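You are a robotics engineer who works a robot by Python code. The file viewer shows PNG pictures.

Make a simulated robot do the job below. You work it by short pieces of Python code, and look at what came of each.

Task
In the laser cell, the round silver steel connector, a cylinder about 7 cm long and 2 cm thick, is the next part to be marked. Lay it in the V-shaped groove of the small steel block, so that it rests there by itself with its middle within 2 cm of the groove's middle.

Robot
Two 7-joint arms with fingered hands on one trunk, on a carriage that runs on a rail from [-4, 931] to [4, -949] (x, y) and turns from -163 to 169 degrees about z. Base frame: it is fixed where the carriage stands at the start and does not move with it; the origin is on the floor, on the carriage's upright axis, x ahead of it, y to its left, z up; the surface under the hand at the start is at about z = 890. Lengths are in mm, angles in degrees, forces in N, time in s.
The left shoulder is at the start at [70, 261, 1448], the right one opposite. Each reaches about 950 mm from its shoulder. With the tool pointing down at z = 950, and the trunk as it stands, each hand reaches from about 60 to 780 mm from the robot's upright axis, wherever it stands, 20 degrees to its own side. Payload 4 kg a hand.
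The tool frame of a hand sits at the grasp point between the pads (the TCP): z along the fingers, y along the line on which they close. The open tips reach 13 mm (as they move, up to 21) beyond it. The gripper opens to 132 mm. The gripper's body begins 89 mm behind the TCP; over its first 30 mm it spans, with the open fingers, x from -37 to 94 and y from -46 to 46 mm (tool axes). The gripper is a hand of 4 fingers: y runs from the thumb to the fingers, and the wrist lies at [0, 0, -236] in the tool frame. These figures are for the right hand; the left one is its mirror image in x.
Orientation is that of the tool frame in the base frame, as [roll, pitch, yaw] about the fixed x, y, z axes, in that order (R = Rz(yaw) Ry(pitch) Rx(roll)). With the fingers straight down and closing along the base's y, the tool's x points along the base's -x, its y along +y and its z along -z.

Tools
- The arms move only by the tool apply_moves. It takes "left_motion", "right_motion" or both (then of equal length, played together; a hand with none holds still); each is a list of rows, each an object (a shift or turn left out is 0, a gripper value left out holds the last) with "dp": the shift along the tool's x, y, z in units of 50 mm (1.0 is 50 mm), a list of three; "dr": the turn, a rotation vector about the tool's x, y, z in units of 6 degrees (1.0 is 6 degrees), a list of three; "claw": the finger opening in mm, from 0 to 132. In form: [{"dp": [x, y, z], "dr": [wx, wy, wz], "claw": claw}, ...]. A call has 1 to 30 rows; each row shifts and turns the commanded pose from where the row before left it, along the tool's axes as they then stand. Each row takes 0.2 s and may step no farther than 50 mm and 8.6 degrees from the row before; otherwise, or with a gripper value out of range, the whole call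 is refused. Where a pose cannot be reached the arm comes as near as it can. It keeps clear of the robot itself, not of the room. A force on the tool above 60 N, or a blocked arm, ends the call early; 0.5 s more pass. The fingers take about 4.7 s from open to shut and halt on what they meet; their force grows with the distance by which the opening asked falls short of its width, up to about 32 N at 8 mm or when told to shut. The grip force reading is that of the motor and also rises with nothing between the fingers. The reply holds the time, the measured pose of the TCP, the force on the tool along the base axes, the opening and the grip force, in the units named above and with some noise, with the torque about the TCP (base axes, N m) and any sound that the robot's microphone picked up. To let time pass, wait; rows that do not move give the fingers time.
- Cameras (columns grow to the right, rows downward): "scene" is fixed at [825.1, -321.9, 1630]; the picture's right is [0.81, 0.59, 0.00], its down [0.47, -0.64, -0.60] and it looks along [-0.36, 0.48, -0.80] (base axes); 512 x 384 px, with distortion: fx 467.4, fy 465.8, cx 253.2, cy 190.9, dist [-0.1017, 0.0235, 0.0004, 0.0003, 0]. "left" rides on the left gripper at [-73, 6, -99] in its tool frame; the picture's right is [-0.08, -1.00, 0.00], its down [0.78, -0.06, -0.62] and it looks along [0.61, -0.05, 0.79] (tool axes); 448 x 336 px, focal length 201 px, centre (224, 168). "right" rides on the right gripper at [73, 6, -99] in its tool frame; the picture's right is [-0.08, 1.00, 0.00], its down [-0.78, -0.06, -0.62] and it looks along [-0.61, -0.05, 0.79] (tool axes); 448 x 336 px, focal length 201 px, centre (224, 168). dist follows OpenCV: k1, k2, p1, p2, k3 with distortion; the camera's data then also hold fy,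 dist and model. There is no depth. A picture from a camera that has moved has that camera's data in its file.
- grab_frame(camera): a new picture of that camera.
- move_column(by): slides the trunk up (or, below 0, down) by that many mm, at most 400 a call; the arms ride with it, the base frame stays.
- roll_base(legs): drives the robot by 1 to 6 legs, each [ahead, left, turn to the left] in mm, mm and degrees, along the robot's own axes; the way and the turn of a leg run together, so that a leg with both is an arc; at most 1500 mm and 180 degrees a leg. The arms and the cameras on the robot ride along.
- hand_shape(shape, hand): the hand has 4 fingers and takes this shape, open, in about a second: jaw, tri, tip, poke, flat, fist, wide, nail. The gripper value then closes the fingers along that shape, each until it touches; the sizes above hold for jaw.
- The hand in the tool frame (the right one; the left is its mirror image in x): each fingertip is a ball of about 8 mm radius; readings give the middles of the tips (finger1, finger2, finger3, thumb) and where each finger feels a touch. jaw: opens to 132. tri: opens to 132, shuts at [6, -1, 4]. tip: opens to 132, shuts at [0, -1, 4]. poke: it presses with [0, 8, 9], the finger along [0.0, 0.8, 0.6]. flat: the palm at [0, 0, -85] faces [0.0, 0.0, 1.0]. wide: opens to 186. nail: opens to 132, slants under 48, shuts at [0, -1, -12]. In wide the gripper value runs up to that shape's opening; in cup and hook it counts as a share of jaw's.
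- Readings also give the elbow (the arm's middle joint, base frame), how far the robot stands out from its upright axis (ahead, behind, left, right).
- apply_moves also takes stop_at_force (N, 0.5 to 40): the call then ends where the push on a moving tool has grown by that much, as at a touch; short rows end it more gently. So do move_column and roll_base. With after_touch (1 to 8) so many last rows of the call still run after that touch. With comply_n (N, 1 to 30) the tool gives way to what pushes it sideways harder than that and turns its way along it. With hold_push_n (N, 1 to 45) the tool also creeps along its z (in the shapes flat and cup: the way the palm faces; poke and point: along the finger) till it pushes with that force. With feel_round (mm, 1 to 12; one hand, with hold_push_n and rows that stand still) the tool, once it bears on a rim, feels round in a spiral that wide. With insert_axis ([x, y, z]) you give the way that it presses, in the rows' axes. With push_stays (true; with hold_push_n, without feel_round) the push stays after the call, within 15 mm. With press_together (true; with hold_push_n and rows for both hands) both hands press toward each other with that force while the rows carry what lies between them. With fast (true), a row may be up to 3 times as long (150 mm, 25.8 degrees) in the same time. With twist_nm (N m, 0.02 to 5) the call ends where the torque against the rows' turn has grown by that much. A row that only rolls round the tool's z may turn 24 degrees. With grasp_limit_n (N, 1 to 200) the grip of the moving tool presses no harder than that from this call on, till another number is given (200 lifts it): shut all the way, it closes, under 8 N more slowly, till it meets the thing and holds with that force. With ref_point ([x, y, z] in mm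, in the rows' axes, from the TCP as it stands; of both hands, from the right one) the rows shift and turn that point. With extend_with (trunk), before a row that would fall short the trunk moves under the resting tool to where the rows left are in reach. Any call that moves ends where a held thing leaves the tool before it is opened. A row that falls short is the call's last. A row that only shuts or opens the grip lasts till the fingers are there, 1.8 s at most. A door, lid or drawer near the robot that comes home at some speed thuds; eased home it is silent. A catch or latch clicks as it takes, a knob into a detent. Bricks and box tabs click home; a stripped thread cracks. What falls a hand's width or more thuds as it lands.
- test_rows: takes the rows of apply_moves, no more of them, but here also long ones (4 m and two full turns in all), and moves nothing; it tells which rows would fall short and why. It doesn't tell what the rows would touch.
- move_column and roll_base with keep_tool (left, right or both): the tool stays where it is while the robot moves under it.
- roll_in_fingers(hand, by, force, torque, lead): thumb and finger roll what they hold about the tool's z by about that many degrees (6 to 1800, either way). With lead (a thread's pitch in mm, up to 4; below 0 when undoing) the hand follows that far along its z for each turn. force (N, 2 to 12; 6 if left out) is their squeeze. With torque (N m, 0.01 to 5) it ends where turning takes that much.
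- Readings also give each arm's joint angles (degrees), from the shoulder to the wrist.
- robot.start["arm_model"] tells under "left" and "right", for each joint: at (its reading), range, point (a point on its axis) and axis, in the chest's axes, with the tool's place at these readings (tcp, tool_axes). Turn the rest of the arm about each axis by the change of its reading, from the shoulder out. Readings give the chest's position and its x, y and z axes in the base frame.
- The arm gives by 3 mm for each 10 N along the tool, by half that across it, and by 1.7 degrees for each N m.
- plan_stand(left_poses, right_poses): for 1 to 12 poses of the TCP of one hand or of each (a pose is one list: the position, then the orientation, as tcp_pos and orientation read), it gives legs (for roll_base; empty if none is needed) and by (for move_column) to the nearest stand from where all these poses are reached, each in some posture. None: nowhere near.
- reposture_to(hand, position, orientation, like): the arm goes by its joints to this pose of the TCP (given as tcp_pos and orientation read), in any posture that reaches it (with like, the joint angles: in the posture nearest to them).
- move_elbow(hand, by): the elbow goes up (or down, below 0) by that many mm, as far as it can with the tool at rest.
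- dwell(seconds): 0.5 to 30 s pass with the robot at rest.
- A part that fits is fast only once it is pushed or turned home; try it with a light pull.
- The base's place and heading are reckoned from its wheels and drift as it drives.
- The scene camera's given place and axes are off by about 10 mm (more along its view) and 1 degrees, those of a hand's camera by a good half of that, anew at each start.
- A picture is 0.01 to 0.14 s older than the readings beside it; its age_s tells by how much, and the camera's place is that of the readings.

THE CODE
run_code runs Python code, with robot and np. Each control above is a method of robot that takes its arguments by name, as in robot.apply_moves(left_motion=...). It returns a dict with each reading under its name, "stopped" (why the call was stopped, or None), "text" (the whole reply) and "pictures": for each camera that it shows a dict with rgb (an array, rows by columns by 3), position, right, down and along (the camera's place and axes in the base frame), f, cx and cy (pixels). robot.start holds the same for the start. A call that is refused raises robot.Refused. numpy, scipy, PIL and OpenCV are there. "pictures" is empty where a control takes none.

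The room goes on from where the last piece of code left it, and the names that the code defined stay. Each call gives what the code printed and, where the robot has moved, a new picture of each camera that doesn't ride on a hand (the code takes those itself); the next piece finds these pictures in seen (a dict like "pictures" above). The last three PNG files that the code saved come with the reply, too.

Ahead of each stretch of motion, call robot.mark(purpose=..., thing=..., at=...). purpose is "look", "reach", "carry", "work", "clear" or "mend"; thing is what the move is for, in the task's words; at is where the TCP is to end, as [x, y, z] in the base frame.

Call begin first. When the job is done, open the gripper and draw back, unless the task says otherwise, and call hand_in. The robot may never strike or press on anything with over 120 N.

Request:
begin()

```text
The code runs in /workdir/runs/start0.
t: 0.0
left_tcp_pos: [628.1, 233.7, 1185.9]
left_orientation: [-179.9, -0.1, 180.0]
left_wrist_force: [0.3, 1.0, 0.1]
left_torque: [0.01, 0.0, 0.0]
left_width: 131.8
left_finger_force: 0.1
left_shape: jaw
left_fingertips: [[-22.8, 73.8, 5.3], [-0.7, 74.4, 5.3], [23.3, 74.1, 4.7], [0.1, -75.5, 4.0]]
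left_joint angles: [84.6, 36.8, -85.1, 74.2, -94.6, 90.5, -52.8]
left_elbow: [385.8, 458.6, 1420.4]
right_tcp_pos: [458.2, -155.0, 987.8]
right_orientation: [-180.0, 0.0, 180.0]
right_wrist_force: [0.5, 0.3, -0.4]
right_torque: [-0.03, -0.01, 0.0]
right_width: 131.5
right_finger_force: 0.1
right_shape: jaw
right_fingertips: [[22.7, 74.1, 4.7], [-0.5, 73.7, 5.0], [-22.4, 74.7, 4.8], [0.1, -75.2, 3.7]]
right_joint angles: [37.8, 34.0, -69.1, 118.3, 47.5, -98.1, -17.0]
right_elbow: [278.6, -445.2, 1198.0]
trunk travel left (down, up): [-926.0, 14.0]
robot x, y, heading: [-1.2, 4.1, -0.2]
stands out: [729.0, 219.0, 1142.0, 1159.0]
chest position: [-0.4, -0.1, 1447.9]
chest axes: [[1.0, 0.0, 0.0], [0.0, 1.0, 0.0], [0.0, 0.0, 1.0]]
at 0 s; pictures: scene
```

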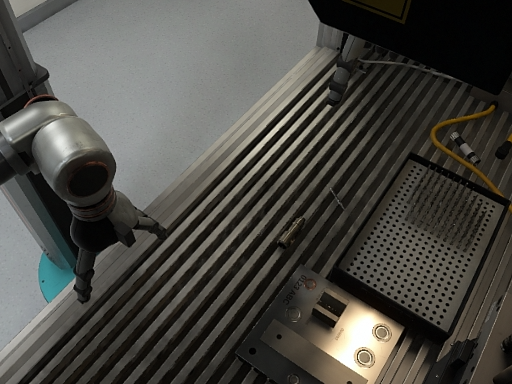

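```python
from PIL import Image
import cv2
print(robot.start.keys())
P={}
for c in ['scene','left','right']:
    r=robot.grab_frame(camera=c)
    p=r['pictures'][c]; P[c]=p
    print(c,{k:v for k,v in p.items() if k!='rgb'})
    im=Image.fromarray(p['rgb']); im=im.resize((im.width*3,im.height*3),Image.LANCZOS); im.save(c+'.png')
print(robot.start['arm_model'])
```

```text
dict_keys(['stopped', 'text', 't', 'left_tcp_pos', 'left_orientation', 'left_wrist_force', 'left_torque', 'left_width', 'left_finger_force', 'left_shape', 'left_fingertips', 'left_joint angles', 'left_elbow', 'right_tcp_pos', 'right_orientation', 'right_wrist_force', 'right_torque', 'right_width', 'right_finger_force', 'right_shape', 'right_fingertips', 'right_joint angles', 'right_elbow', 'trunk travel left (down, up)', 'robot x, y, heading', 'stands out', 'chest position', 'chest axes', 'pictures', 'arm_model'])
scene {'position': array([ 825.1, -321.9, 1630. ]), 'right': array([0.8053, 0.5929, 0.    ]), 'down': array([ 0.4733, -0.6428, -0.6023]), 'along': array([-0.3571,  0.485 , -0.7983]), 'f': 467.4, 'cx': 253.2, 'cy': 190.9, 'fy': 465.8, 'dist': array([-0.1017,  0.0235,  0.0004,  0.0003,  0.    ]), 'model': 'radial', 'age_s': 0.086}
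left {'position': array([ 701.1,  237.8, 1284.4]), 'right': array([ 0.0777, -0.997 ,  0.0024]), 'down': array([-0.784 , -0.0597,  0.6178]), 'along': array([-0.6159, -0.0499, -0.7863]), 'f': 200.9, 'cx': 224.0, 'cy': 168.0, 'age_s': 0.053}
right {'position': array([ 384.7, -149.2, 1085.5]), 'right': array([0.0778, 0.997 , 0.0012]), 'down': array([ 0.7845, -0.062 ,  0.617 ]), 'along': array([ 0.6151, -0.0471, -0.787 ]), 'f': 200.9, 'cx': 224.0, 'cy': 168.0, 'age_s': 0.045}
{'left': {'at': [84.65, 36.8, -85.08, 74.24, -94.58, 90.49, -52.76], 'range': [[-66.0, 170.0], [-23.0, 147.0], [-147.0, 147.0], [2.0, 144.0], [-164.0, 164.0], [-115.0, 115.0], [-172.0, 172.0]], 'point': [[70.0, 187.9, 0.0], [70.0, 261.0, 0.0], [159.1, 328.0, -8.3], [385.9, 459.2, -26.9], [489.0, 420.1, -28.5], [628.7, 232.6, -26.6], [628.7, 232.6, -81.6]], 'axis': [[0.0, -1.0, 0.0], [0.0933, 0.0, 0.9956], [-0.7972, -0.599, 0.0747], [-0.0418, -0.0687, -0.9968], [-0.7961, 0.6051, -0.0084], [0.6051, 0.7961, -0.0002], [0.0002, 0.0001, 1.0]], 'slides': [False, False, False, False, False, False, False], 'tcp': [628.6, 232.6, -263.0], 'tool_axes': [[-1.0, -0.0001, 0.0002], [-0.0001, 1.0, -0.0001], [-0.0002, -0.0001, -1.0]]}, 'right': {'at': [37.83, 33.99, -69.09, 118.32, 47.55, -98.06, -16.95], 'range': [[-66.0, 170.0], [-23.0, 147.0], [-147.0, 147.0], [2.0, 144.0], [-164.0, 164.0], [-115.0, 115.0], [-172.0, 172.0]], 'point': [[70.0, -187.9, 0.0], [70.0, -261.0, 0.0], [126.8, -323.5, -73.2], [278.3, -445.1, -250.1], [331.8, -348.9, -256.2], [458.7, -155.0, -224.7], [458.7, -155.0, -279.7]], 'axis': [[0.0, -1.0, 0.0], [-0.7898, 0.0, -0.6133], [0.5085, -0.559, -0.6549], [0.6155, -0.2959, 0.7305], [0.2889, 0.947, 0.1402], [0.9565, -0.2917, -0.0001], [-0.0001, 0.0, -1.0]], 'slides': [False, False, False, False, False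, False, False], 'tcp': [458.7, -155.0, -461.0], 'tool_axes': [[-1.0, 0.0002, 0.0001], [0.0002, 1.0, 0.0], [-0.0001, 0.0, -1.0]]}}
at 0 s; pictures: scene.png, left.png, right.png
```

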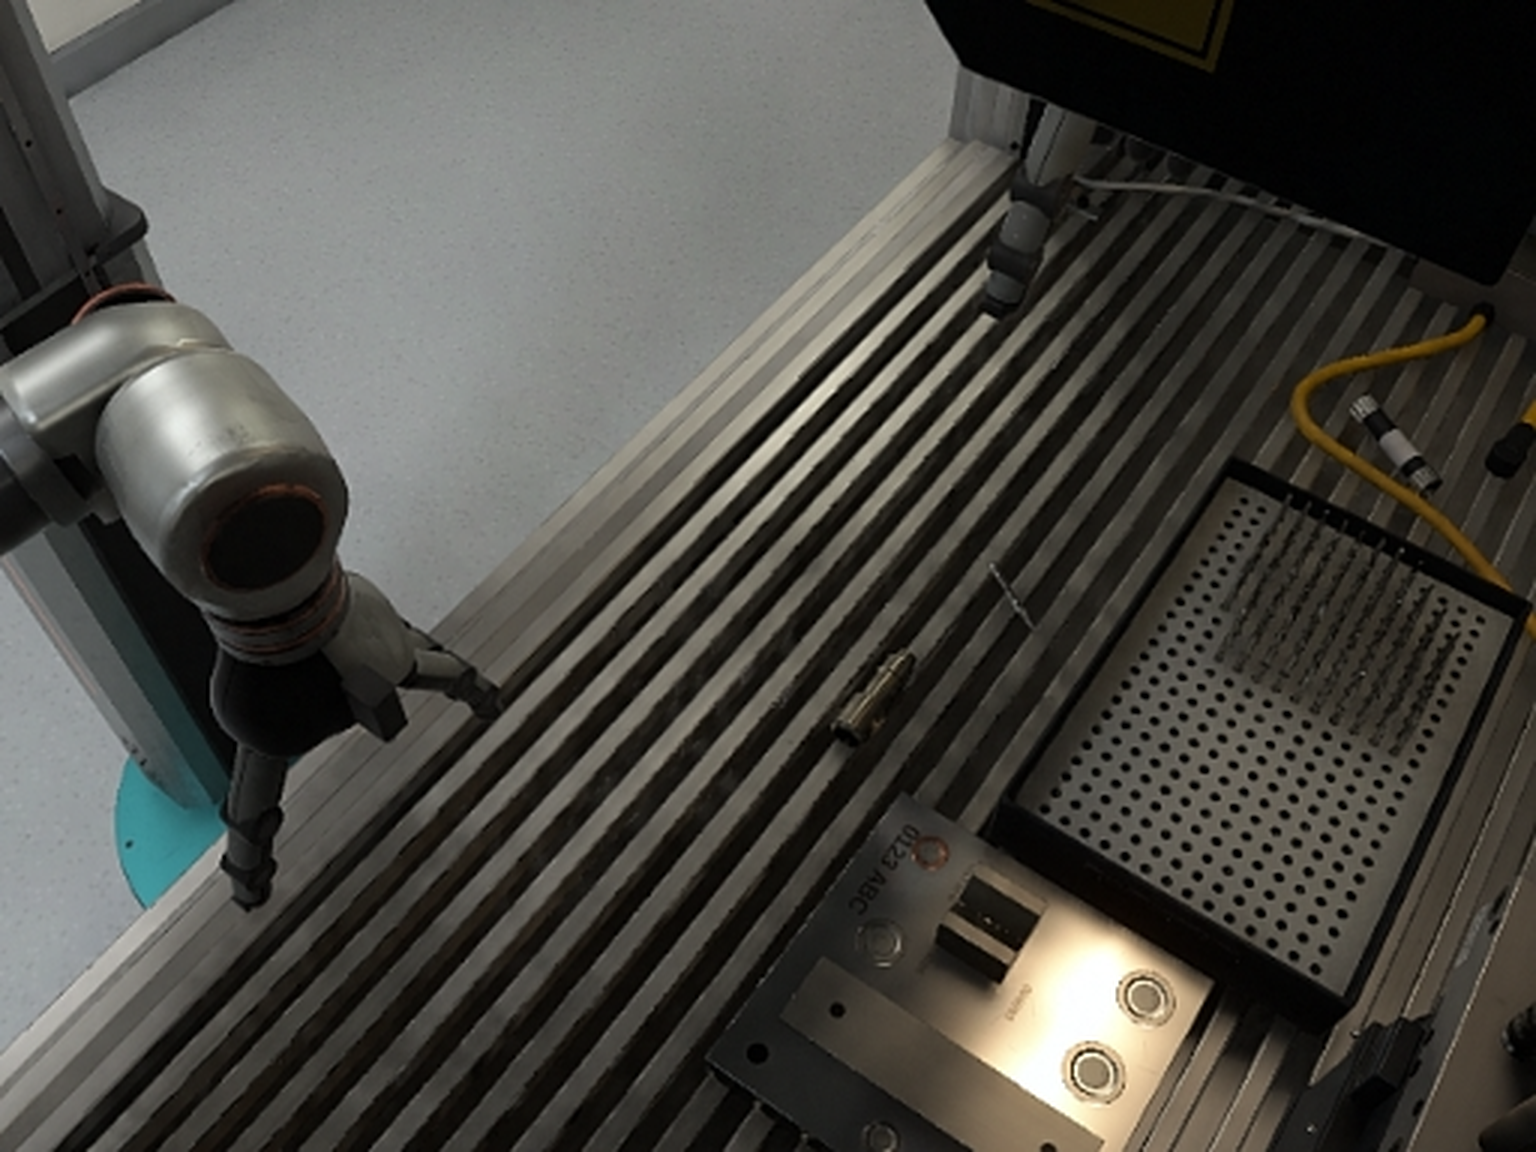

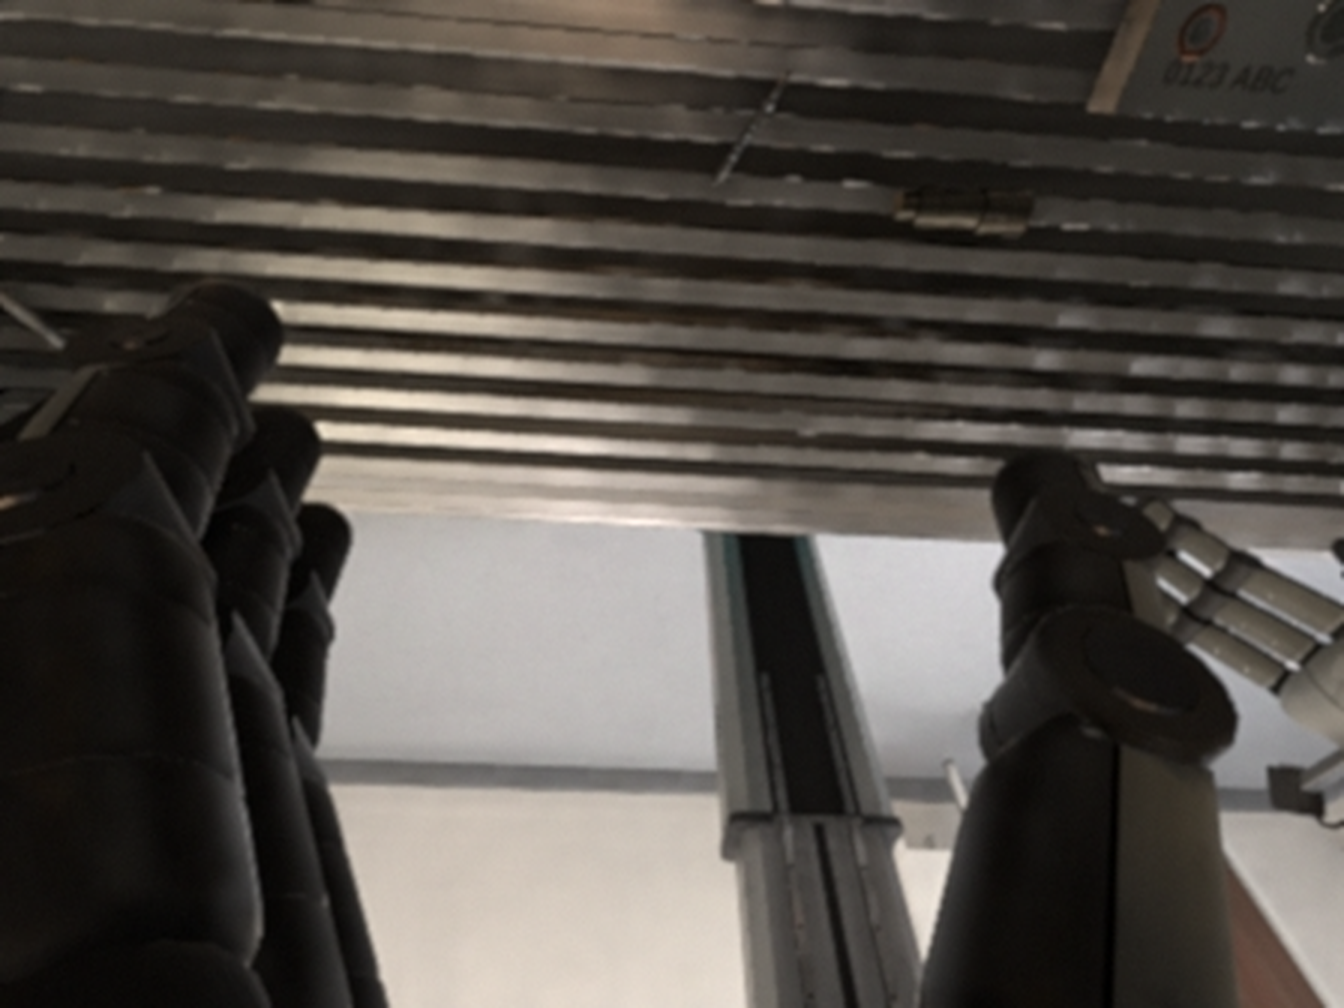

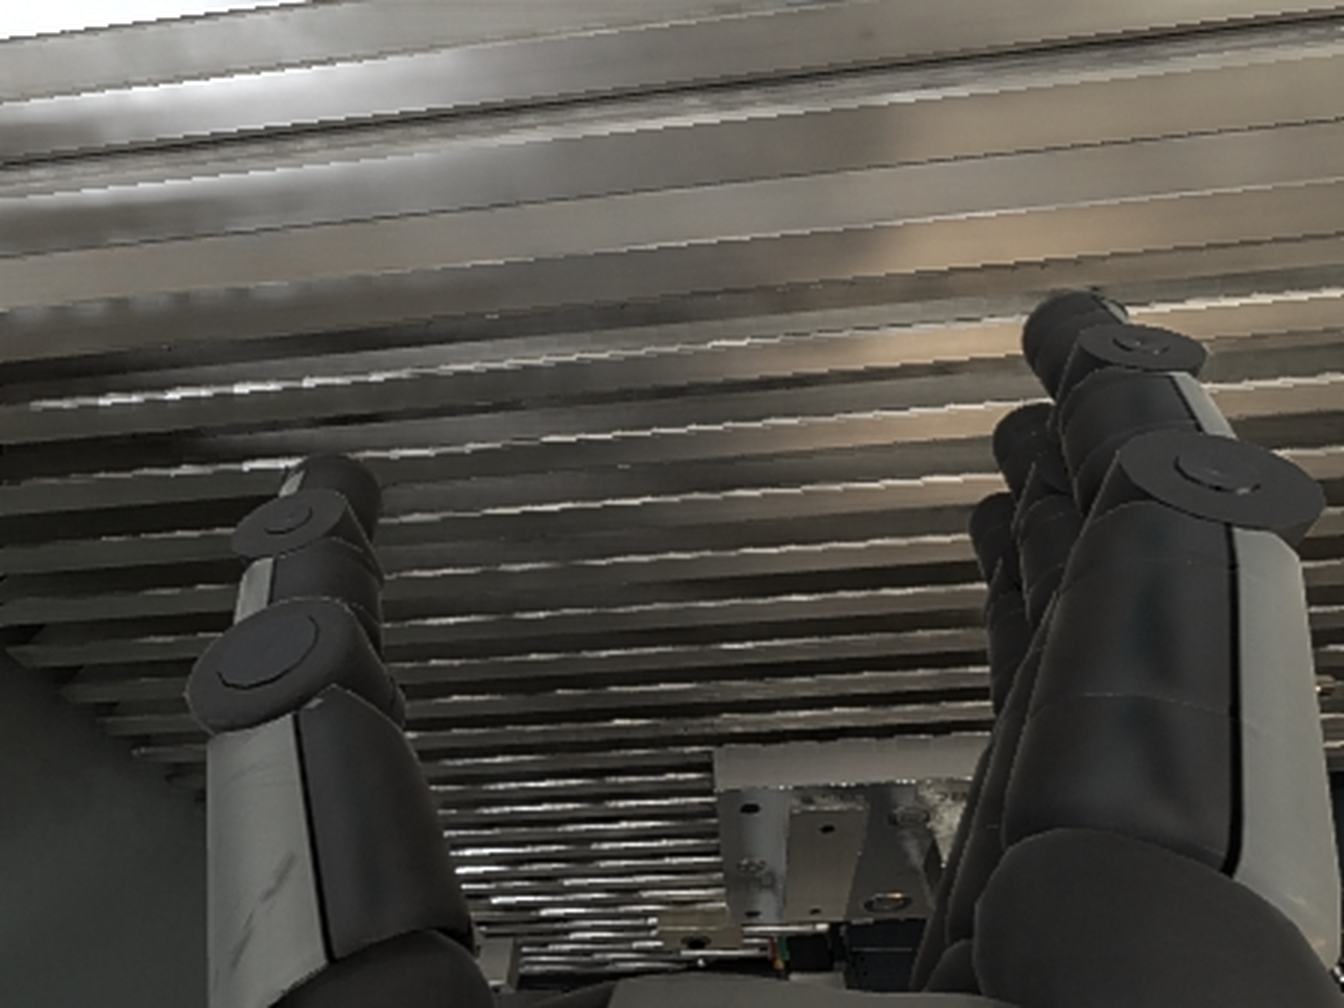

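```python
def grab(c,n=6):
    acc=None
    for i in range(n):
        p=robot.grab_frame(camera=c)['pictures'][c]
        a=p['rgb'].astype(float); acc=a if acc is None else acc+a
    p=dict(p); p['rgb']=acc/n
    return p
def crop(p,x0,y0,x1,y1,s,name,gamma=0.6,grid=10):
    a=(np.clip(p['rgb']/255,0,1)**gamma*255).astype(np.uint8)[y0:y1,x0:x1]
    im=cv2.resize(a,None,fx=s,fy=s,interpolation=cv2.INTER_CUBIC)
    if grid:
        for x in range((x0//grid+1)*grid,x1,grid):
            X=int((x-x0+0.5)*s); cv2.line(im,(X,0),(X,8),(255,255,0),1); cv2.putText(im,str(x),(X-12,20),0,0.4,(255,255,0),1)
        for y in range((y0//grid+1)*grid,y1,grid):
            Y=int((y-y0+0.5)*s); cv2.line(im,(0,Y),(8,Y),(255,255,0),1); cv2.putText(im,str(y),(10,Y+4),0,0.4,(255,255,0),1)
    if name: Image.fromarray(im).save(name)
    return im
def ray(p,u,v):
    if 'dist' in p:
        K=np.array([[p['f'],0,p['cx']],[0,p['fy'],p['cy']],[0,0,1]])
        x,y=cv2.undistortPoints(np.array([[[u,v]]],float),K,np.array(p['dist']))[0,0]
    else:
        x=(u-p['cx'])/p['f']; y=(v-p['cy'])/p['f']
    d=x*p['right']+y*p['down']+p['along']
    return np.array(p['position']),d/np.linalg.norm(d)
def onz(p,u,v,z):
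    o,d=ray(p,u,v); return o+d*(z-o[2])/d[2]
def proj(p,X):
    d=np.array(X,float)-p['position']
    x=d@p['right']/(d@p['along']); y=d@p['down']/(d@p['along'])
    if 'dist' in p:
        k1,k2,p1,p2,k3=p['dist']; r2=x*x+y*y; k=1+k1*r2+k2*r2*r2
        x,y=x*k+2*p1*x*y+p2*(r2+2*x*x),y*k+p1*(r2+2*y*y)+2*p2*x*y
        return np.array([p['cx']+p['f']*x,p['cy']+p['fy']*y])
    return np.array([p['cx']+p['f']*x,p['cy']+p['f']*y])
def tri(*obs):
    A=np.zeros((3,3));b=np.zeros(3);R=[]
    for p,u,v in obs:
        o,d=ray(p,u,v);M=np.eye(3)-np.outer(d,d);A+=M;b+=M@o;R.append((o,M))
    X=np.linalg.solve(A,b)
    return X.round(1),[round(float(np.linalg.norm(M@(X-o))),1) for o,M in R]
S0=grab('scene',10);L0=grab('left',8);R0=grab('right',8)
crop(S0,260,195,330,265,14,'a.png')
crop(S0,285,265,375,345,12,'b.png')
crop(L0,280,0,448,100,8,'c.png')
```

```text
at 0 s; pictures: a.png, b.png, c.png
```

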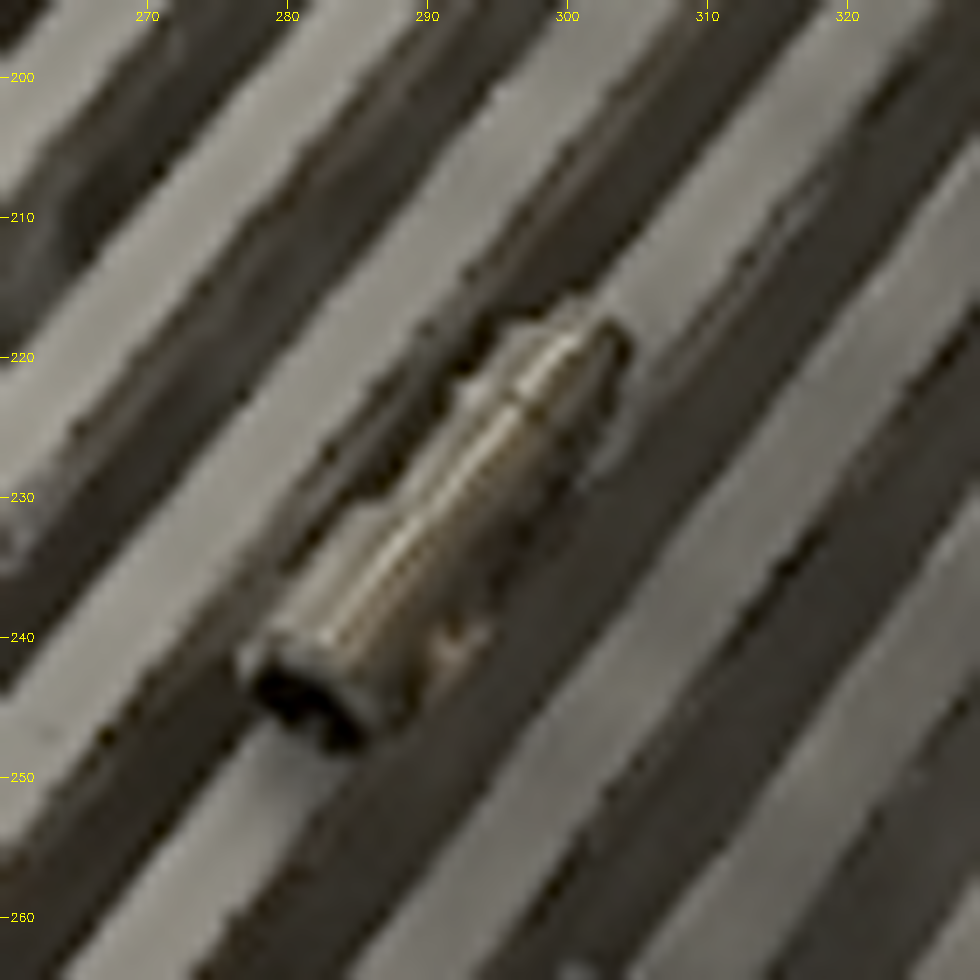

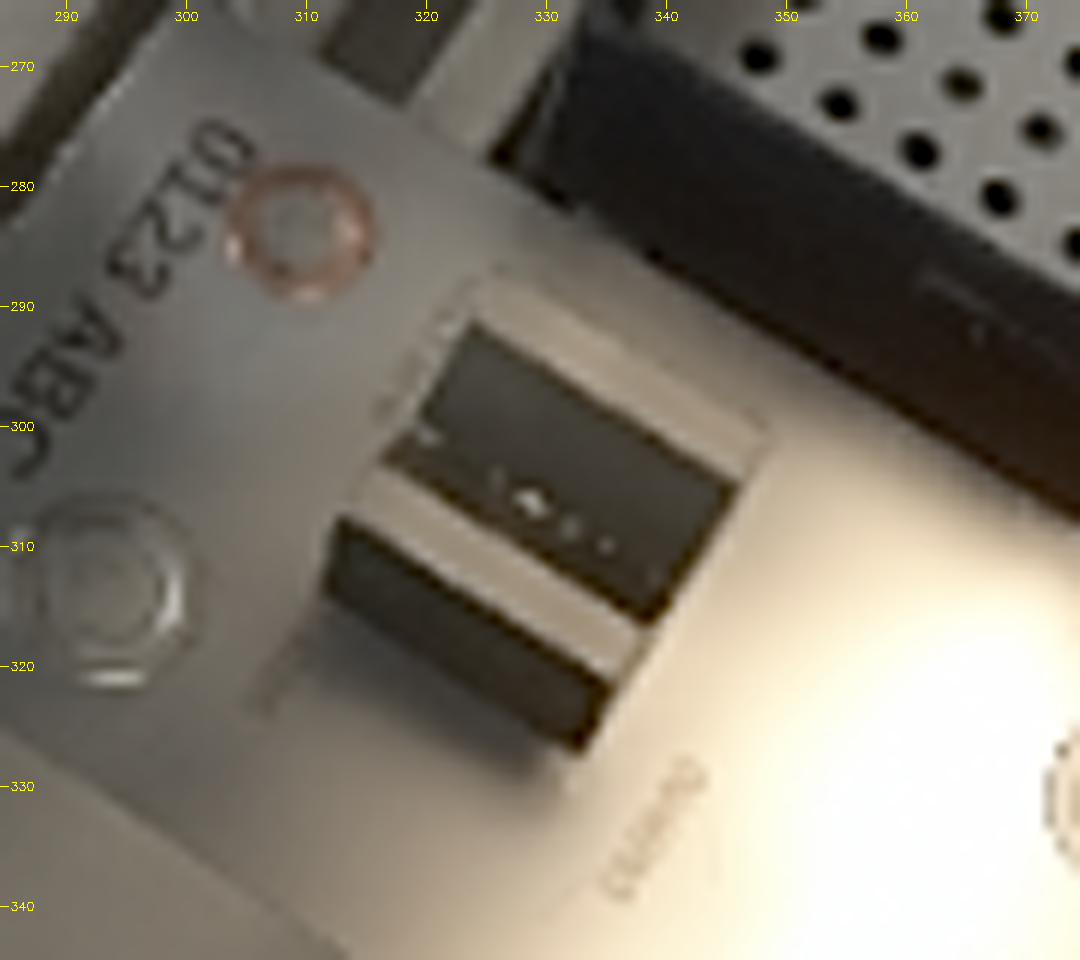

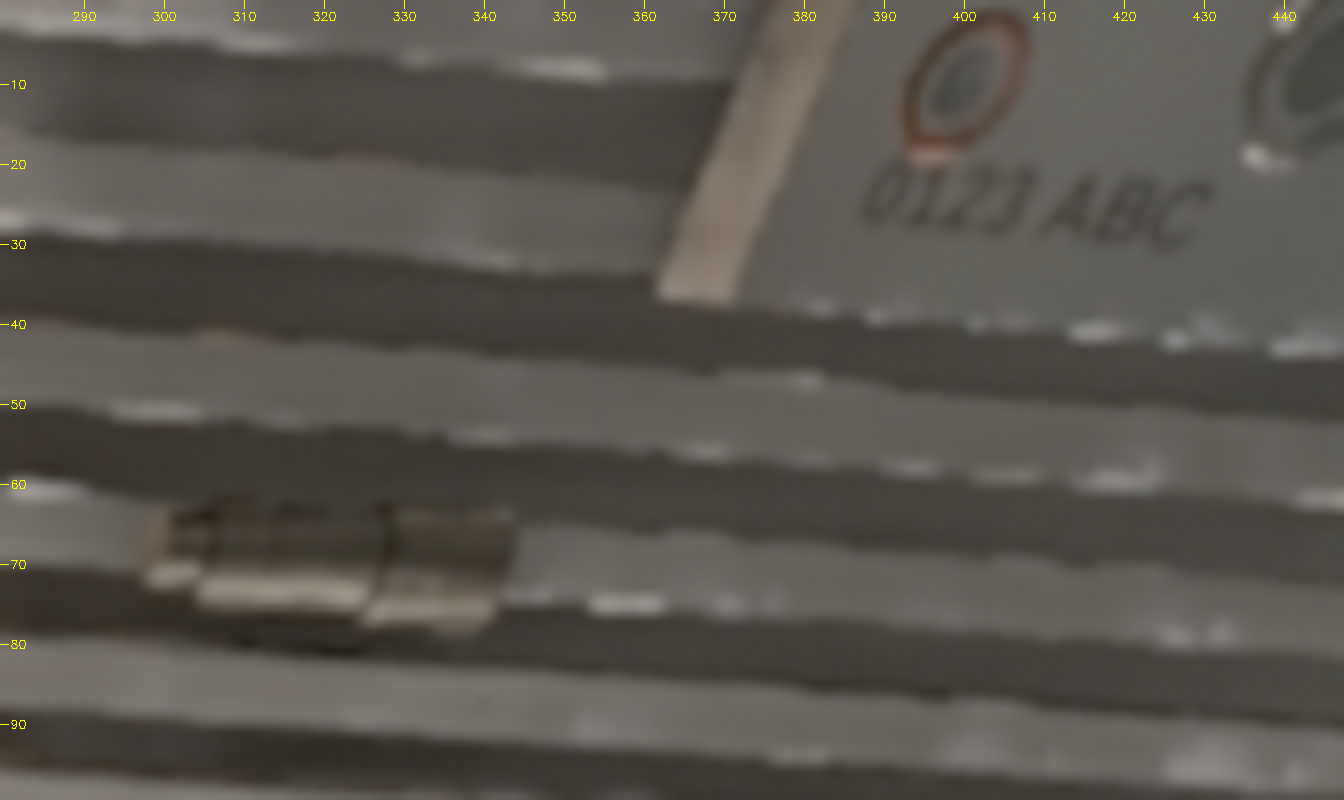

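```python
print('washer',tri((S0,309.5,283.7),(L0,400,9.7)))
print('plate corner',tri((S0,300,264),(L0,371.5,37.5)))
print('conn open end',tri((S0,281.7,244.5),(L0,342.5,71.3)))
print('conn thin end',tri((S0,301.5,218.8),(L0,298.5,68)))
print('drill a',tri((S0,330.5,188),(L0,239.5,60.5)))
print('drill b',tri((S0,344.5,209.5),(L0,263,23.5)))
for z in (890,900):
    print(z,onz(S0,281.7,244.5,z),onz(S0,301.5,218.8,z),onz(L0,342.5,71.3,z),onz(L0,298.5,68,z))
for z in (920,930,940):
    print(z,[onz(S0,u,v,z).round(1) for u,v in [(312.7,307.3),(335.5,321.5),(348.7,300),(326.3,286.8)]])
crop(R0,220,225,340,336,9,'a.png')
crop(S0,220,240,440,384,5,'b.png',grid=20)
crop(S0,0,0,512,384,3,'c.png',grid=40,gamma=0.5)
```

```text
washer (array([ 7.109e+02, -2.000e-01,  9.426e+02]), [9.2, 9.2])
plate corner (array([678.3,  20.7, 941.4]), [8.6, 8.6])
conn open end (array([630. ,  37.6, 932.1]), [8.3, 8.3])
conn thin end (array([627. , 107.5, 924.1]), [9.2, 9.2])
drill a (array([630.2, 205.3, 916.8]), [8.2, 8.2])
drill b (array([680. , 176.2, 920.7]), [10.4, 10.4])
890 [609.01757254  59.41600209 890.        ] [607.47813939 128.43760755 890.        ] [630.87413697  15.77745246 890.        ] [630.06621318  97.09741268 890.        ]
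900 [611.93760534  54.26308314 900.        ] [610.41897535 122.35196421 900.        ] [632.65471159  21.4068274  900.        ] [631.86727268 100.6649225  900.        ]
920 [array([724.5, -23.5, 920. ]), array([766.7, -22.7, 920. ]), array([765.4,  21.8, 920. ]), array([723.4,  20.5, 920. ])]
930 [array([725.9, -27.7, 930. ]), array([767.6, -26.9, 930. ]), array([766.2,  16.9, 930. ]), array([724.8,  15.7, 930. ])]
940 [array([727.3, -31.9, 940. ]), array([768.4, -31.1, 940. ]), array([767.1,  12.1, 940. ]), array([726.2,  10.8, 940. ])]
at 0 s; pictures: a.png, b.png, c.png
```

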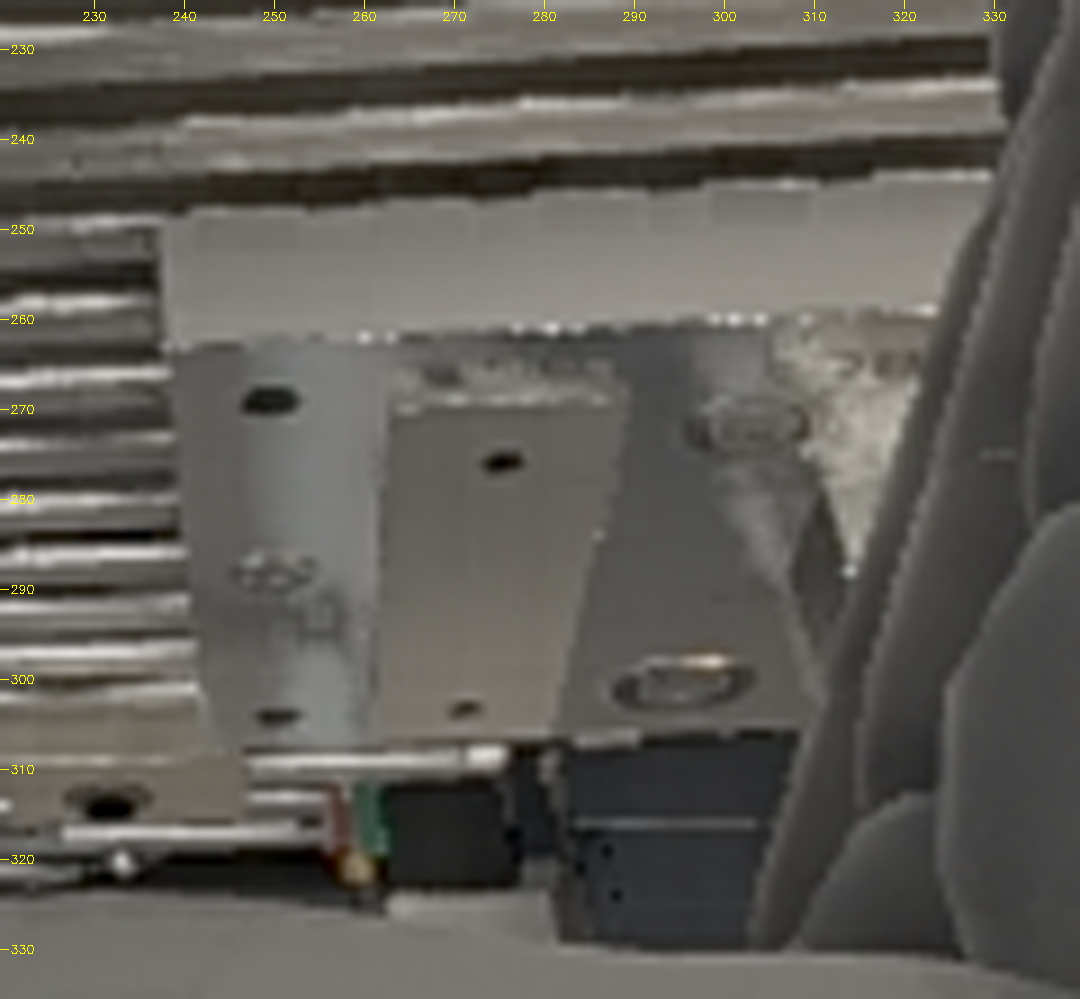

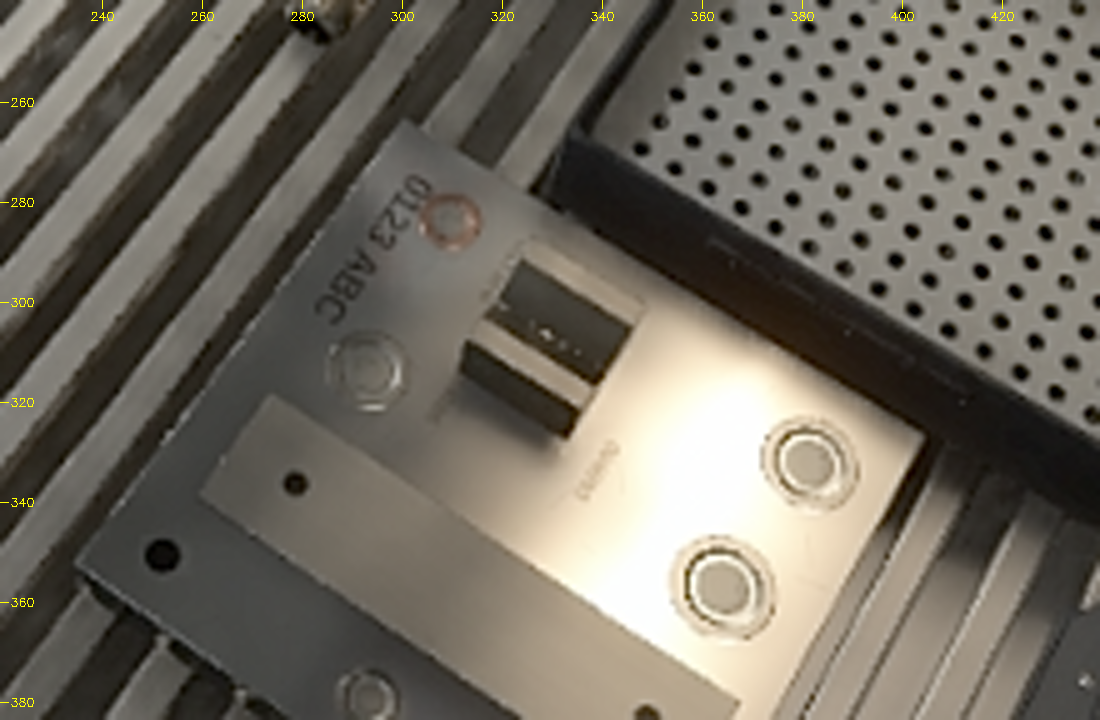

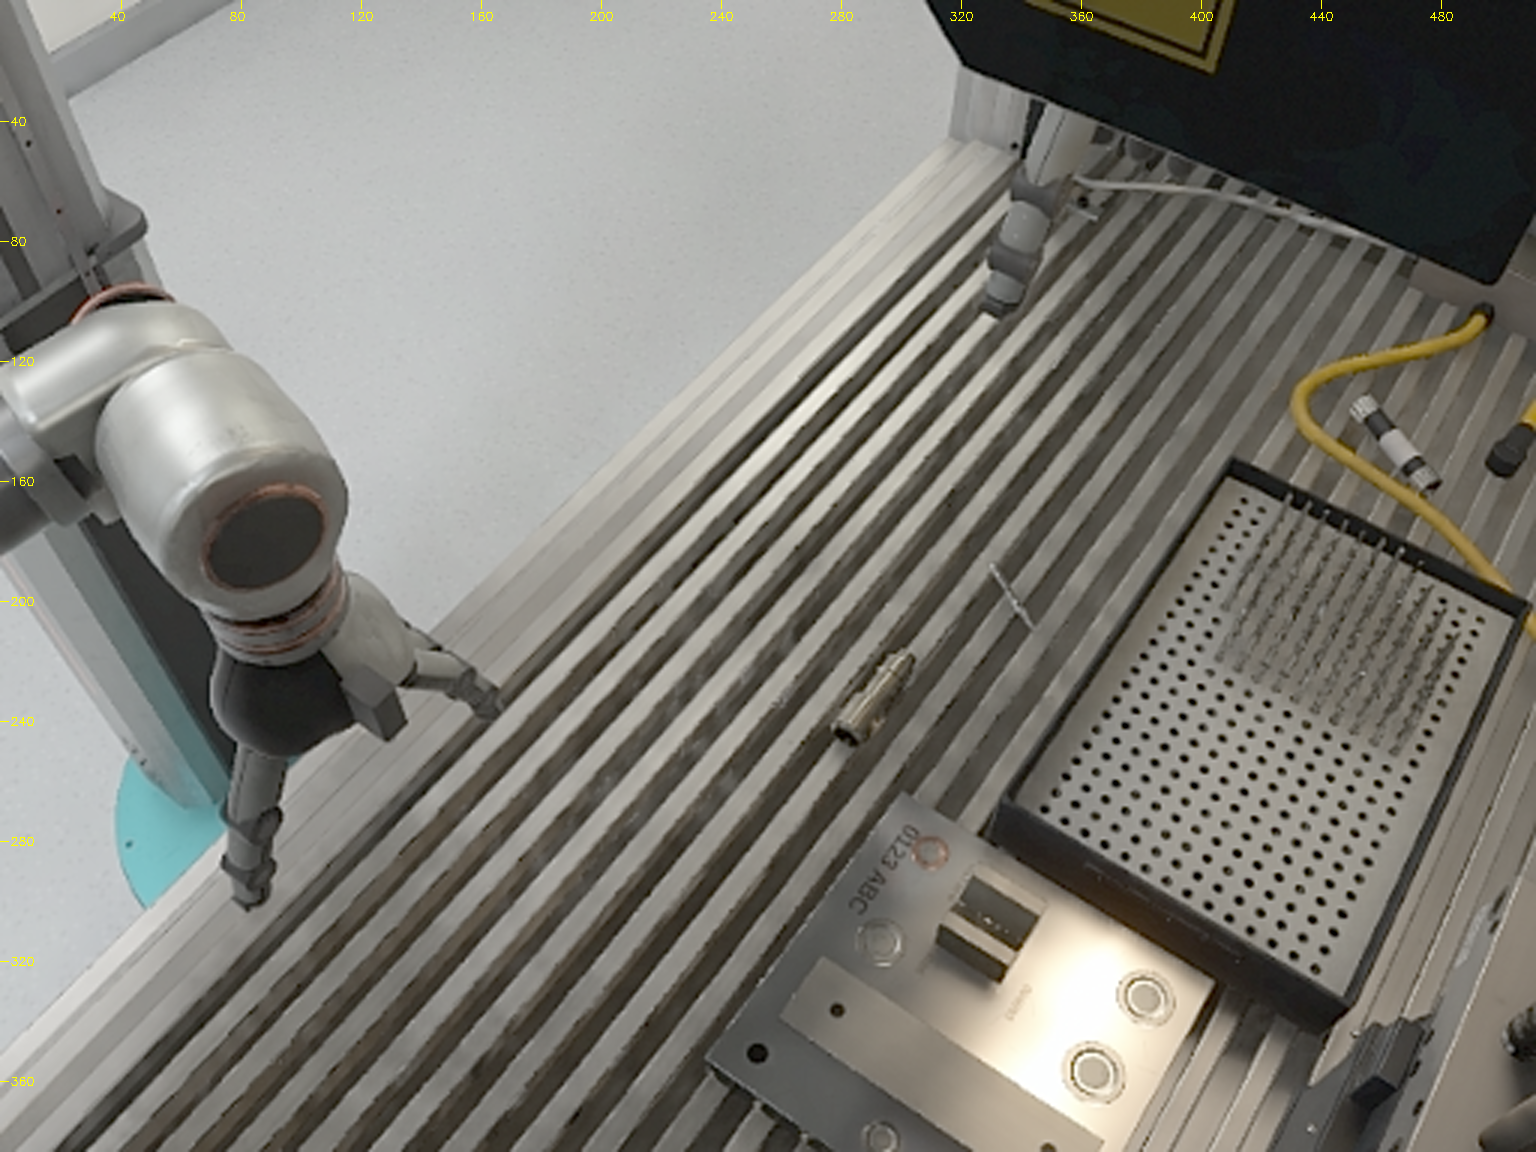

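```python
from scipy.spatial.transform import Rotation as Rot
def pose(r,h='right'):
    return np.array(r[h+'_tcp_pos'],float),Rot.from_euler('xyz',r[h+'_orientation'],degrees=True).as_matrix()
def tips(r,h='right'):
    t,R=pose(r,h); return np.array(r[h+'_fingertips'])@R.T+t
def overlay(p,box,s,name,balls=(),pts=(),lines=(),gamma=0.6,grid=10):
    x0,y0,x1,y1=box
    im=crop(p,x0,y0,x1,y1,s,None,gamma,grid)
    f=lambda X:tuple(int(round(a)) for a in (proj(p,X)-[x0,y0]+0.5)*s)
    for X in balls:
        d=(X-p['position'])@p['along']; cv2.circle(im,f(X),int(8*p['f']/d*s),(0,255,0),1)
    for X in pts: cv2.drawMarker(im,f(X),(255,0,0),0,10,1)
    for A,B in lines: cv2.line(im,f(A),f(B),(0,255,255),1)
    if name: Image.fromarray(im).save(name)
    return im
st=robot.start
a=overlay(S0,(60,200,180,320),6,None,balls=tips(st))
b=overlay(S0,(300,50,360,110),6,None,balls=tips(st,'left'))
c=overlay(S0,(435,120,495,180),6,None)
Image.fromarray(np.hstack([a,np.vstack([b,c])])).save('a.png')
overlay(R0,(60,60,420,220),4,'b.png',balls=tips(st),grid=20)
overlay(L0,(30,60,390,220),4,'c.png',balls=tips(st,'left'),grid=20)
print(onz(S0,453,134,900),onz(S0,478,162,900))
```

```text
[759.49817563 509.53181719 900.        ] [834.05014711 463.69189184 900.        ]
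at 0 s; pictures: a.png, b.png, c.png
```

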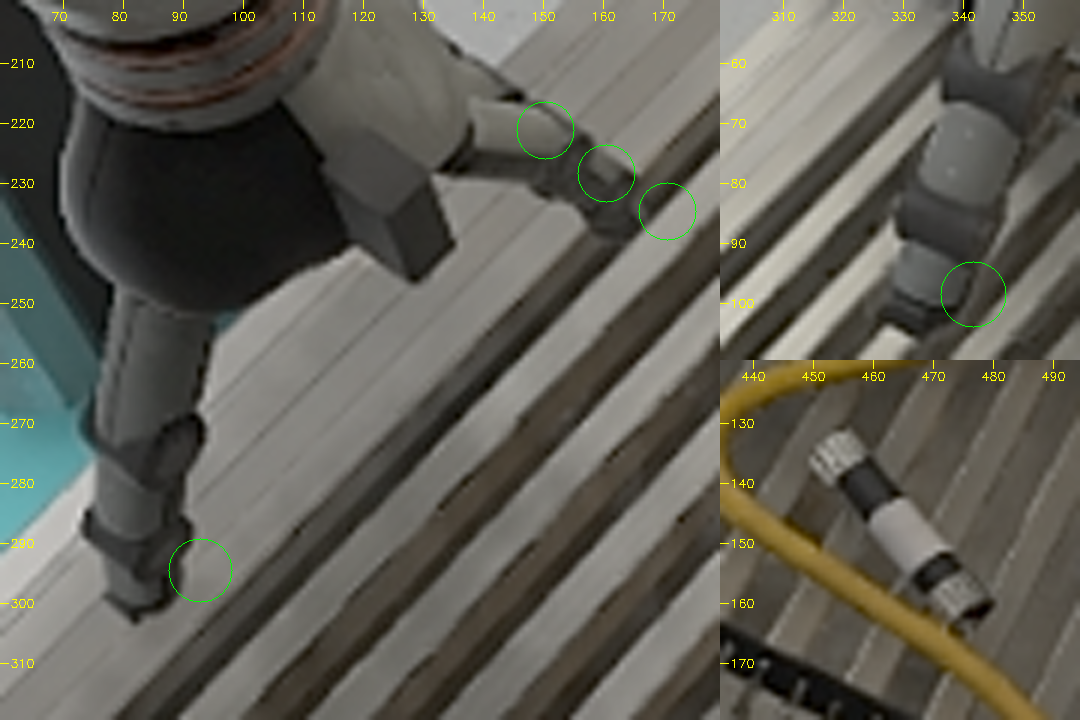

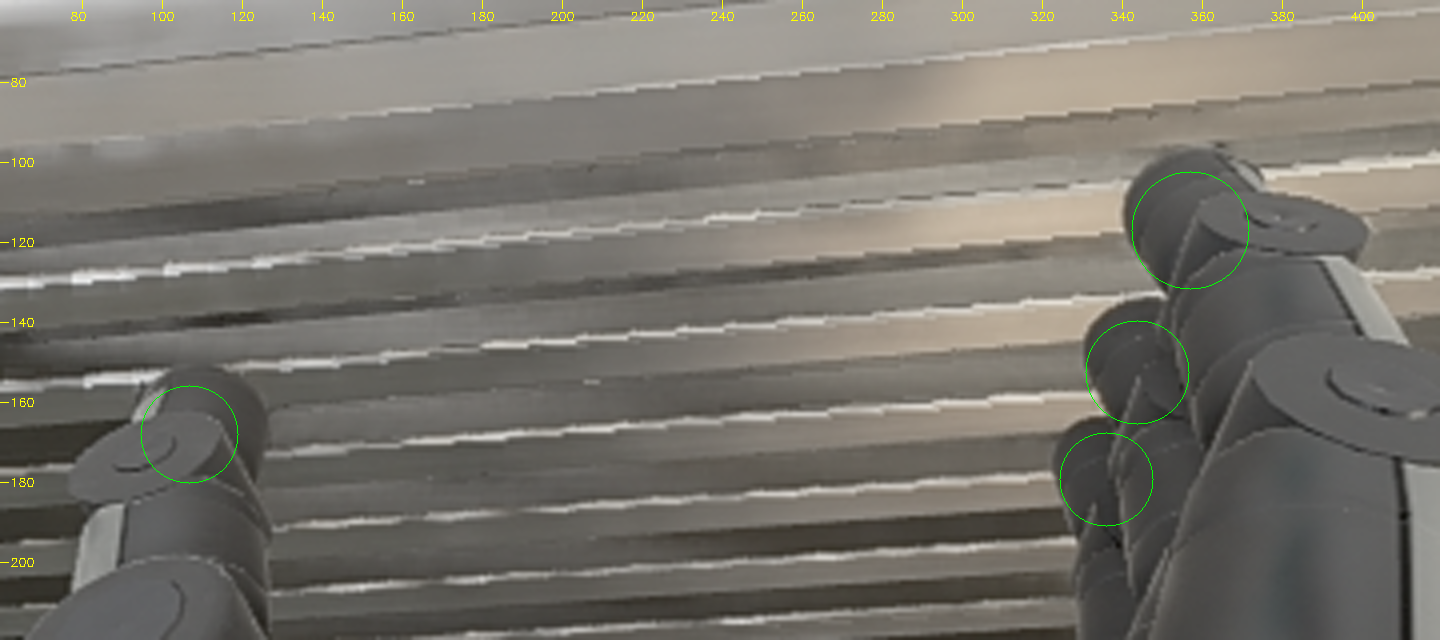

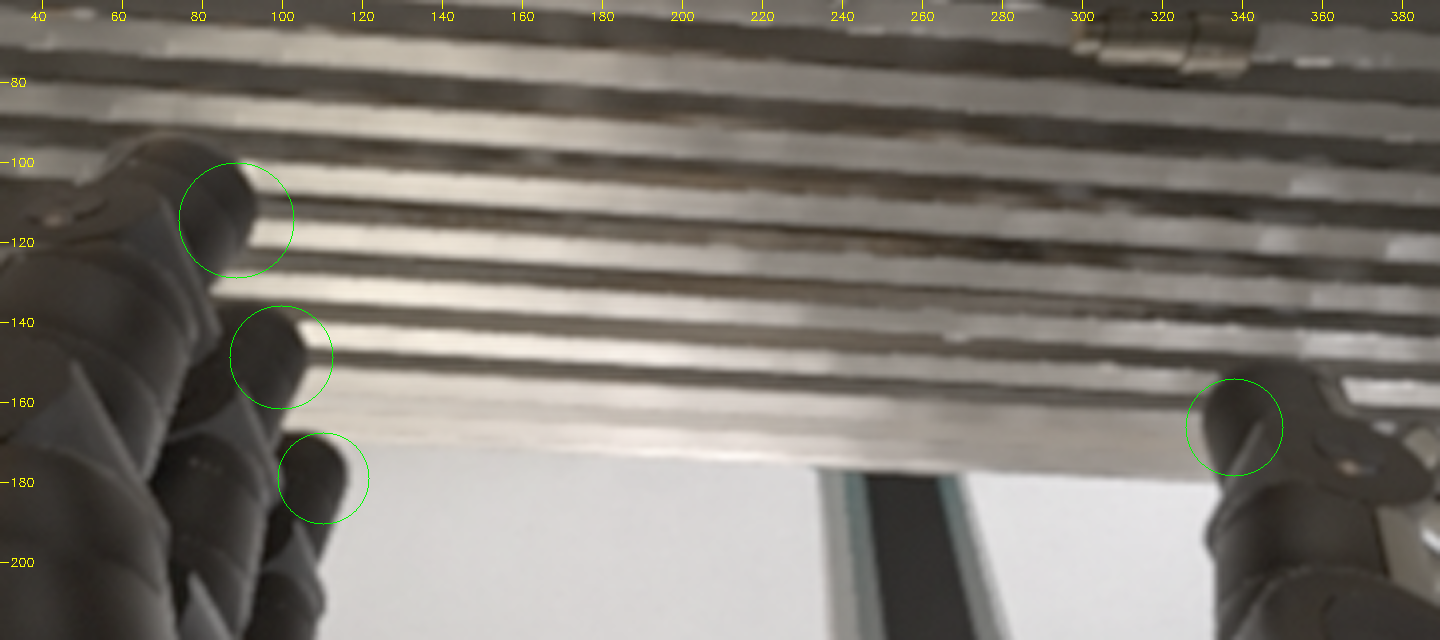

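```python
from scipy.optimize import least_squares
def corr(p,e):
    q=dict(p); M=np.array([p['right'],p['down'],p['along']]).T
    q['position']=p['position']+M@e[:3]
    M2=M@Rot.from_rotvec(np.radians(e[3:6])).as_matrix()
    q['right'],q['down'],q['along']=M2.T
    return q
V={'S0':(S0,0),'L0':(L0,1),'R0':(R0,2)}
OBS={
'washer':[('S0',309.5,283.7),('L0',400,9.7)],
'pc1':[('S0',300,263.7),('L0',371.5,37.5)],
'cA':[('S0',281.7,244.5),('L0',342.5,71.3)],
'cB':[('S0',301.5,218.8),('L0',298.5,68)],
'dA':[('S0',330.5,188),('L0',239.5,60.5)],
'dB':[('S0',344.5,209.5),('L0',263,23.5)],
'h1':[('S0',252,350.5),('R0',249.5,269)],
'h2':[('S0',278.5,336.3),('R0',275.3,275.8)],
'pc2':[('S0',234.7,352.3),('R0',238.3,263.5)],
'screw':[('S0',293,378.5),('R0',249.7,288.3)],
'h3':[('S0',349,382.8),('R0',271.2,303.3)],
'ring2':[('S0',364,357),('R0',295.5,300.5)],
'ring1':[('S0',293,313.5),('R0',303,271.7)],
}
KN=[(tips(st)[3],'S0',83.5,296,1.5),(tips(st)[2],'S0',161,235,1.5),(tips(st,'left')[3],'S0',332.5,98.5,1.5)]
SAMEZ=[['pc1','pc2','h1']]
ZP={'dA':(892,5),'dB':(892,5),'cA':(900.5,5),'cB':(900.5,5)}
def BA():
    names=list(OBS)
    x0=np.concatenate([np.zeros(18)]+[tri(*[(V[v][0],a,b) for v,a,b in OBS[n]])[0] for n in names])
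    sig=np.array([8,8,14,1,1,1]+[4,4,5,.6,.6,.6]*2)
    def res(x):
        C={k:corr(p,x[6*i:6*i+6]) for k,(p,i) in V.items()}
        X={n:x[18+3*i:21+3*i] for i,n in enumerate(names)}
        r=list(x[:18]/sig)
        for n in names:
            for v,a,b in OBS[n]: r+=list((proj(C[v],X[n])-[a,b])/0.6)
        for Y,v,a,b,s in KN: r+=list((proj(C[v],Y)-[a,b])/s)
        for g in SAMEZ:
            for n in g[1:]: r.append((X[n][2]-X[g[0]][2])/0.4)
        for n,(z,s) in ZP.items(): r.append((X[n][2]-z)/s)
        return np.array(r)
    s=least_squares(res,x0,loss='soft_l1')
    x=s.x; cov=np.linalg.inv(s.jac.T@s.jac); sd=np.sqrt(np.diag(cov))
    print('cost',s.cost,len(s.fun)); print(x[:18].reshape(3,6).round(2))
    X={n:x[18+3*i:21+3*i] for i,n in enumerate(names)}
    C={k:corr(p,x[6*i:6*i+6]) for k,(p,i) in V.items()}
    for i,n in enumerate(names): print(n,X[n].round(1),sd[18+3*i:21+3*i].round(1),[round(float(np.linalg.norm(proj(C[v],X[n])-[a,b])),1) for v,a,b in OBS[n]])
    return x[:18].reshape(3,6),X,C
np.set_printoptions(suppress=True)
E,X,C=BA()
for z in (930,940,950):
    print(z,[onz(C['S0'],u,v,z).round(1) for u,v in [(312.7,307.3),(335.5,321.5),(348.7,300),(326.3,286.8)]])
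zp=X['h1'][2]
print([onz(C['S0'],u,v,zp).round(1) for u,v in [(311.3,313.5),(332.8,327.6)]])
for z in (1250,1300,1350,1400,1450): print(z,[onz(C['S0'],u,v,z).round(0) for u,v in [(308,0),(321,22),(500,95),(511,78)]])
```

```text
cost 14.72815137177428 82
[[  2.08  -4.69   0.82  -0.43   0.96   0.28]
 [-10.22  -0.57   6.05  -0.05  -2.04  -0.32]
 [  0.67 -11.3    1.47   1.01   0.11  -0.07]]
washer [710.9  15.8 919.7] [2.6 3.2 4.7] [0.2, 0.1]
pc1 [677.5  38.2 920.2] [2.5 3.2 4.4] [0.2, 0.1]
cA [628.1  56.2 910. ] [2.7 3.3 4.3] [0.3, 0.3]
cB [626.4 127.8 902.9] [2.9 3.8 3.8] [0.1, 0.1]
dA [630.6 228.5 894.6] [3.5 4.5 4.3] [0.7, 0.5]
dB [682.7 197.9 897.7] [3.5 4.3 4.5] [1.2, 0.6]
h1 [ 698.4 -131.5  920.2] [2.4 2.4 4.4] [0.0, 0.1]
h2 [719.1 -89.9 922.6] [2.4 2.6 4.7] [0.0, 0.0]
pc2 [ 678.9 -148.9  920.3] [2.4 2.3 4.4] [0.2, 0.3]
screw [ 772.3 -130.4  918.7] [2.6 2.7 5.1] [0.2, 0.3]
h3 [843.8 -87.7 919.2] [2.8 3.1 6. ] [0.0, 0.0]
ring2 [843.8 -38.8 915.5] [2.9 3.3 6. ] [0.2, 0.2]
ring1 [716.6 -44.4 919. ] [2.5 2.8 4.8] [0.2, 0.2]
930 [array([738.1, -21.3, 930. ]), array([779.8, -20.8, 930. ]), array([779.1,  23.1, 930. ]), array([737.6,  22.2, 930. ])]
940 [array([739.4, -25.5, 940. ]), array([780.5, -25. , 940. ]), array([779.8,  18.3, 940. ]), array([738.9,  17.3, 940. ])]
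950 [array([740.6, -29.7, 950. ]), array([781.1, -29.3, 950. ]), array([780.4,  13.4, 950. ]), array([740.1,  12.5, 950. ])]
[array([740.6, -27.5, 920.2]), array([780.8, -27.9, 920.2])]
1250 [array([ 520.,  257., 1250.]), array([ 565.,  218., 1250.]), array([ 826.,  222., 1250.]), array([ 828.,  265., 1250.])]
1300 [array([ 560.,  182., 1300.]), array([ 599.,  148., 1300.]), array([ 826.,  151., 1300.]), array([ 828.,  189., 1300.])]
1350 [array([ 600.,  107., 1350.]), array([ 633.,   78., 1350.]), array([ 826.,   81., 1350.]), array([ 827.,  113., 1350.])]
1400 [array([ 639.,   32., 1400.]), array([ 667.,    8., 1400.]), array([ 825.,   10., 1400.]), array([ 827.,   37., 1400.])]
1450 [array([ 679.,  -43., 1450.]), array([ 701.,  -62., 1450.]), array([ 825.,  -60., 1450.]), array([ 826.,  -40., 1450.])]
at 0 s; pictures: none, as the robot has not moved
```

```python
for uv in [(316,47),(338,55),(460,85),(511,105),(166,196),(0,356)]: print(uv,onz(C['S0'],*uv,890).round(0))
for uv in [(3,217),(45,250),(65,265)]: print('R',uv,onz(C['R0'],*uv,890).round(0))
r=robot.plan_stand(right_poses=[[627,92,903,180,0,90],[627,92,1000,180,0,90],[760,-6,1000,180,0,180],[760,-6,955,180,0,180]]); print(r['text'])
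r=robot.plan_stand(left_poses=[[627,92,903,180,0,90],[627,92,1000,180,0,90],[760,-6,1000,180,0,180],[760,-6,955,180,0,180]]); print(r['text'])
crop(S0,290,0,512,130,6,'a.png',grid=20,gamma=0.45)
crop(L0,0,0,448,336,3,'b.png',grid=40,gamma=0.5)
```

```text
(316, 47) [369. 615. 890.]
(338, 55) [432. 620. 890.]
(460, 85) [733. 702. 890.]
(511, 105) [861. 711. 890.]
(166, 196) [379.  25. 890.]
(0, 356) [ 373. -374.  890.]
R (3, 217) [ 581. -480.  890.]
R (45, 250) [ 667. -472.  890.]
R (65, 265) [ 718. -466.  890.]
legs: [[0.0, 0.0, 60.0]]
by: 0.0
legs: [[0.0, 0.0, -60.0]]
by: 0.0
at 0 s; pictures: scene, a.png, b.png
```

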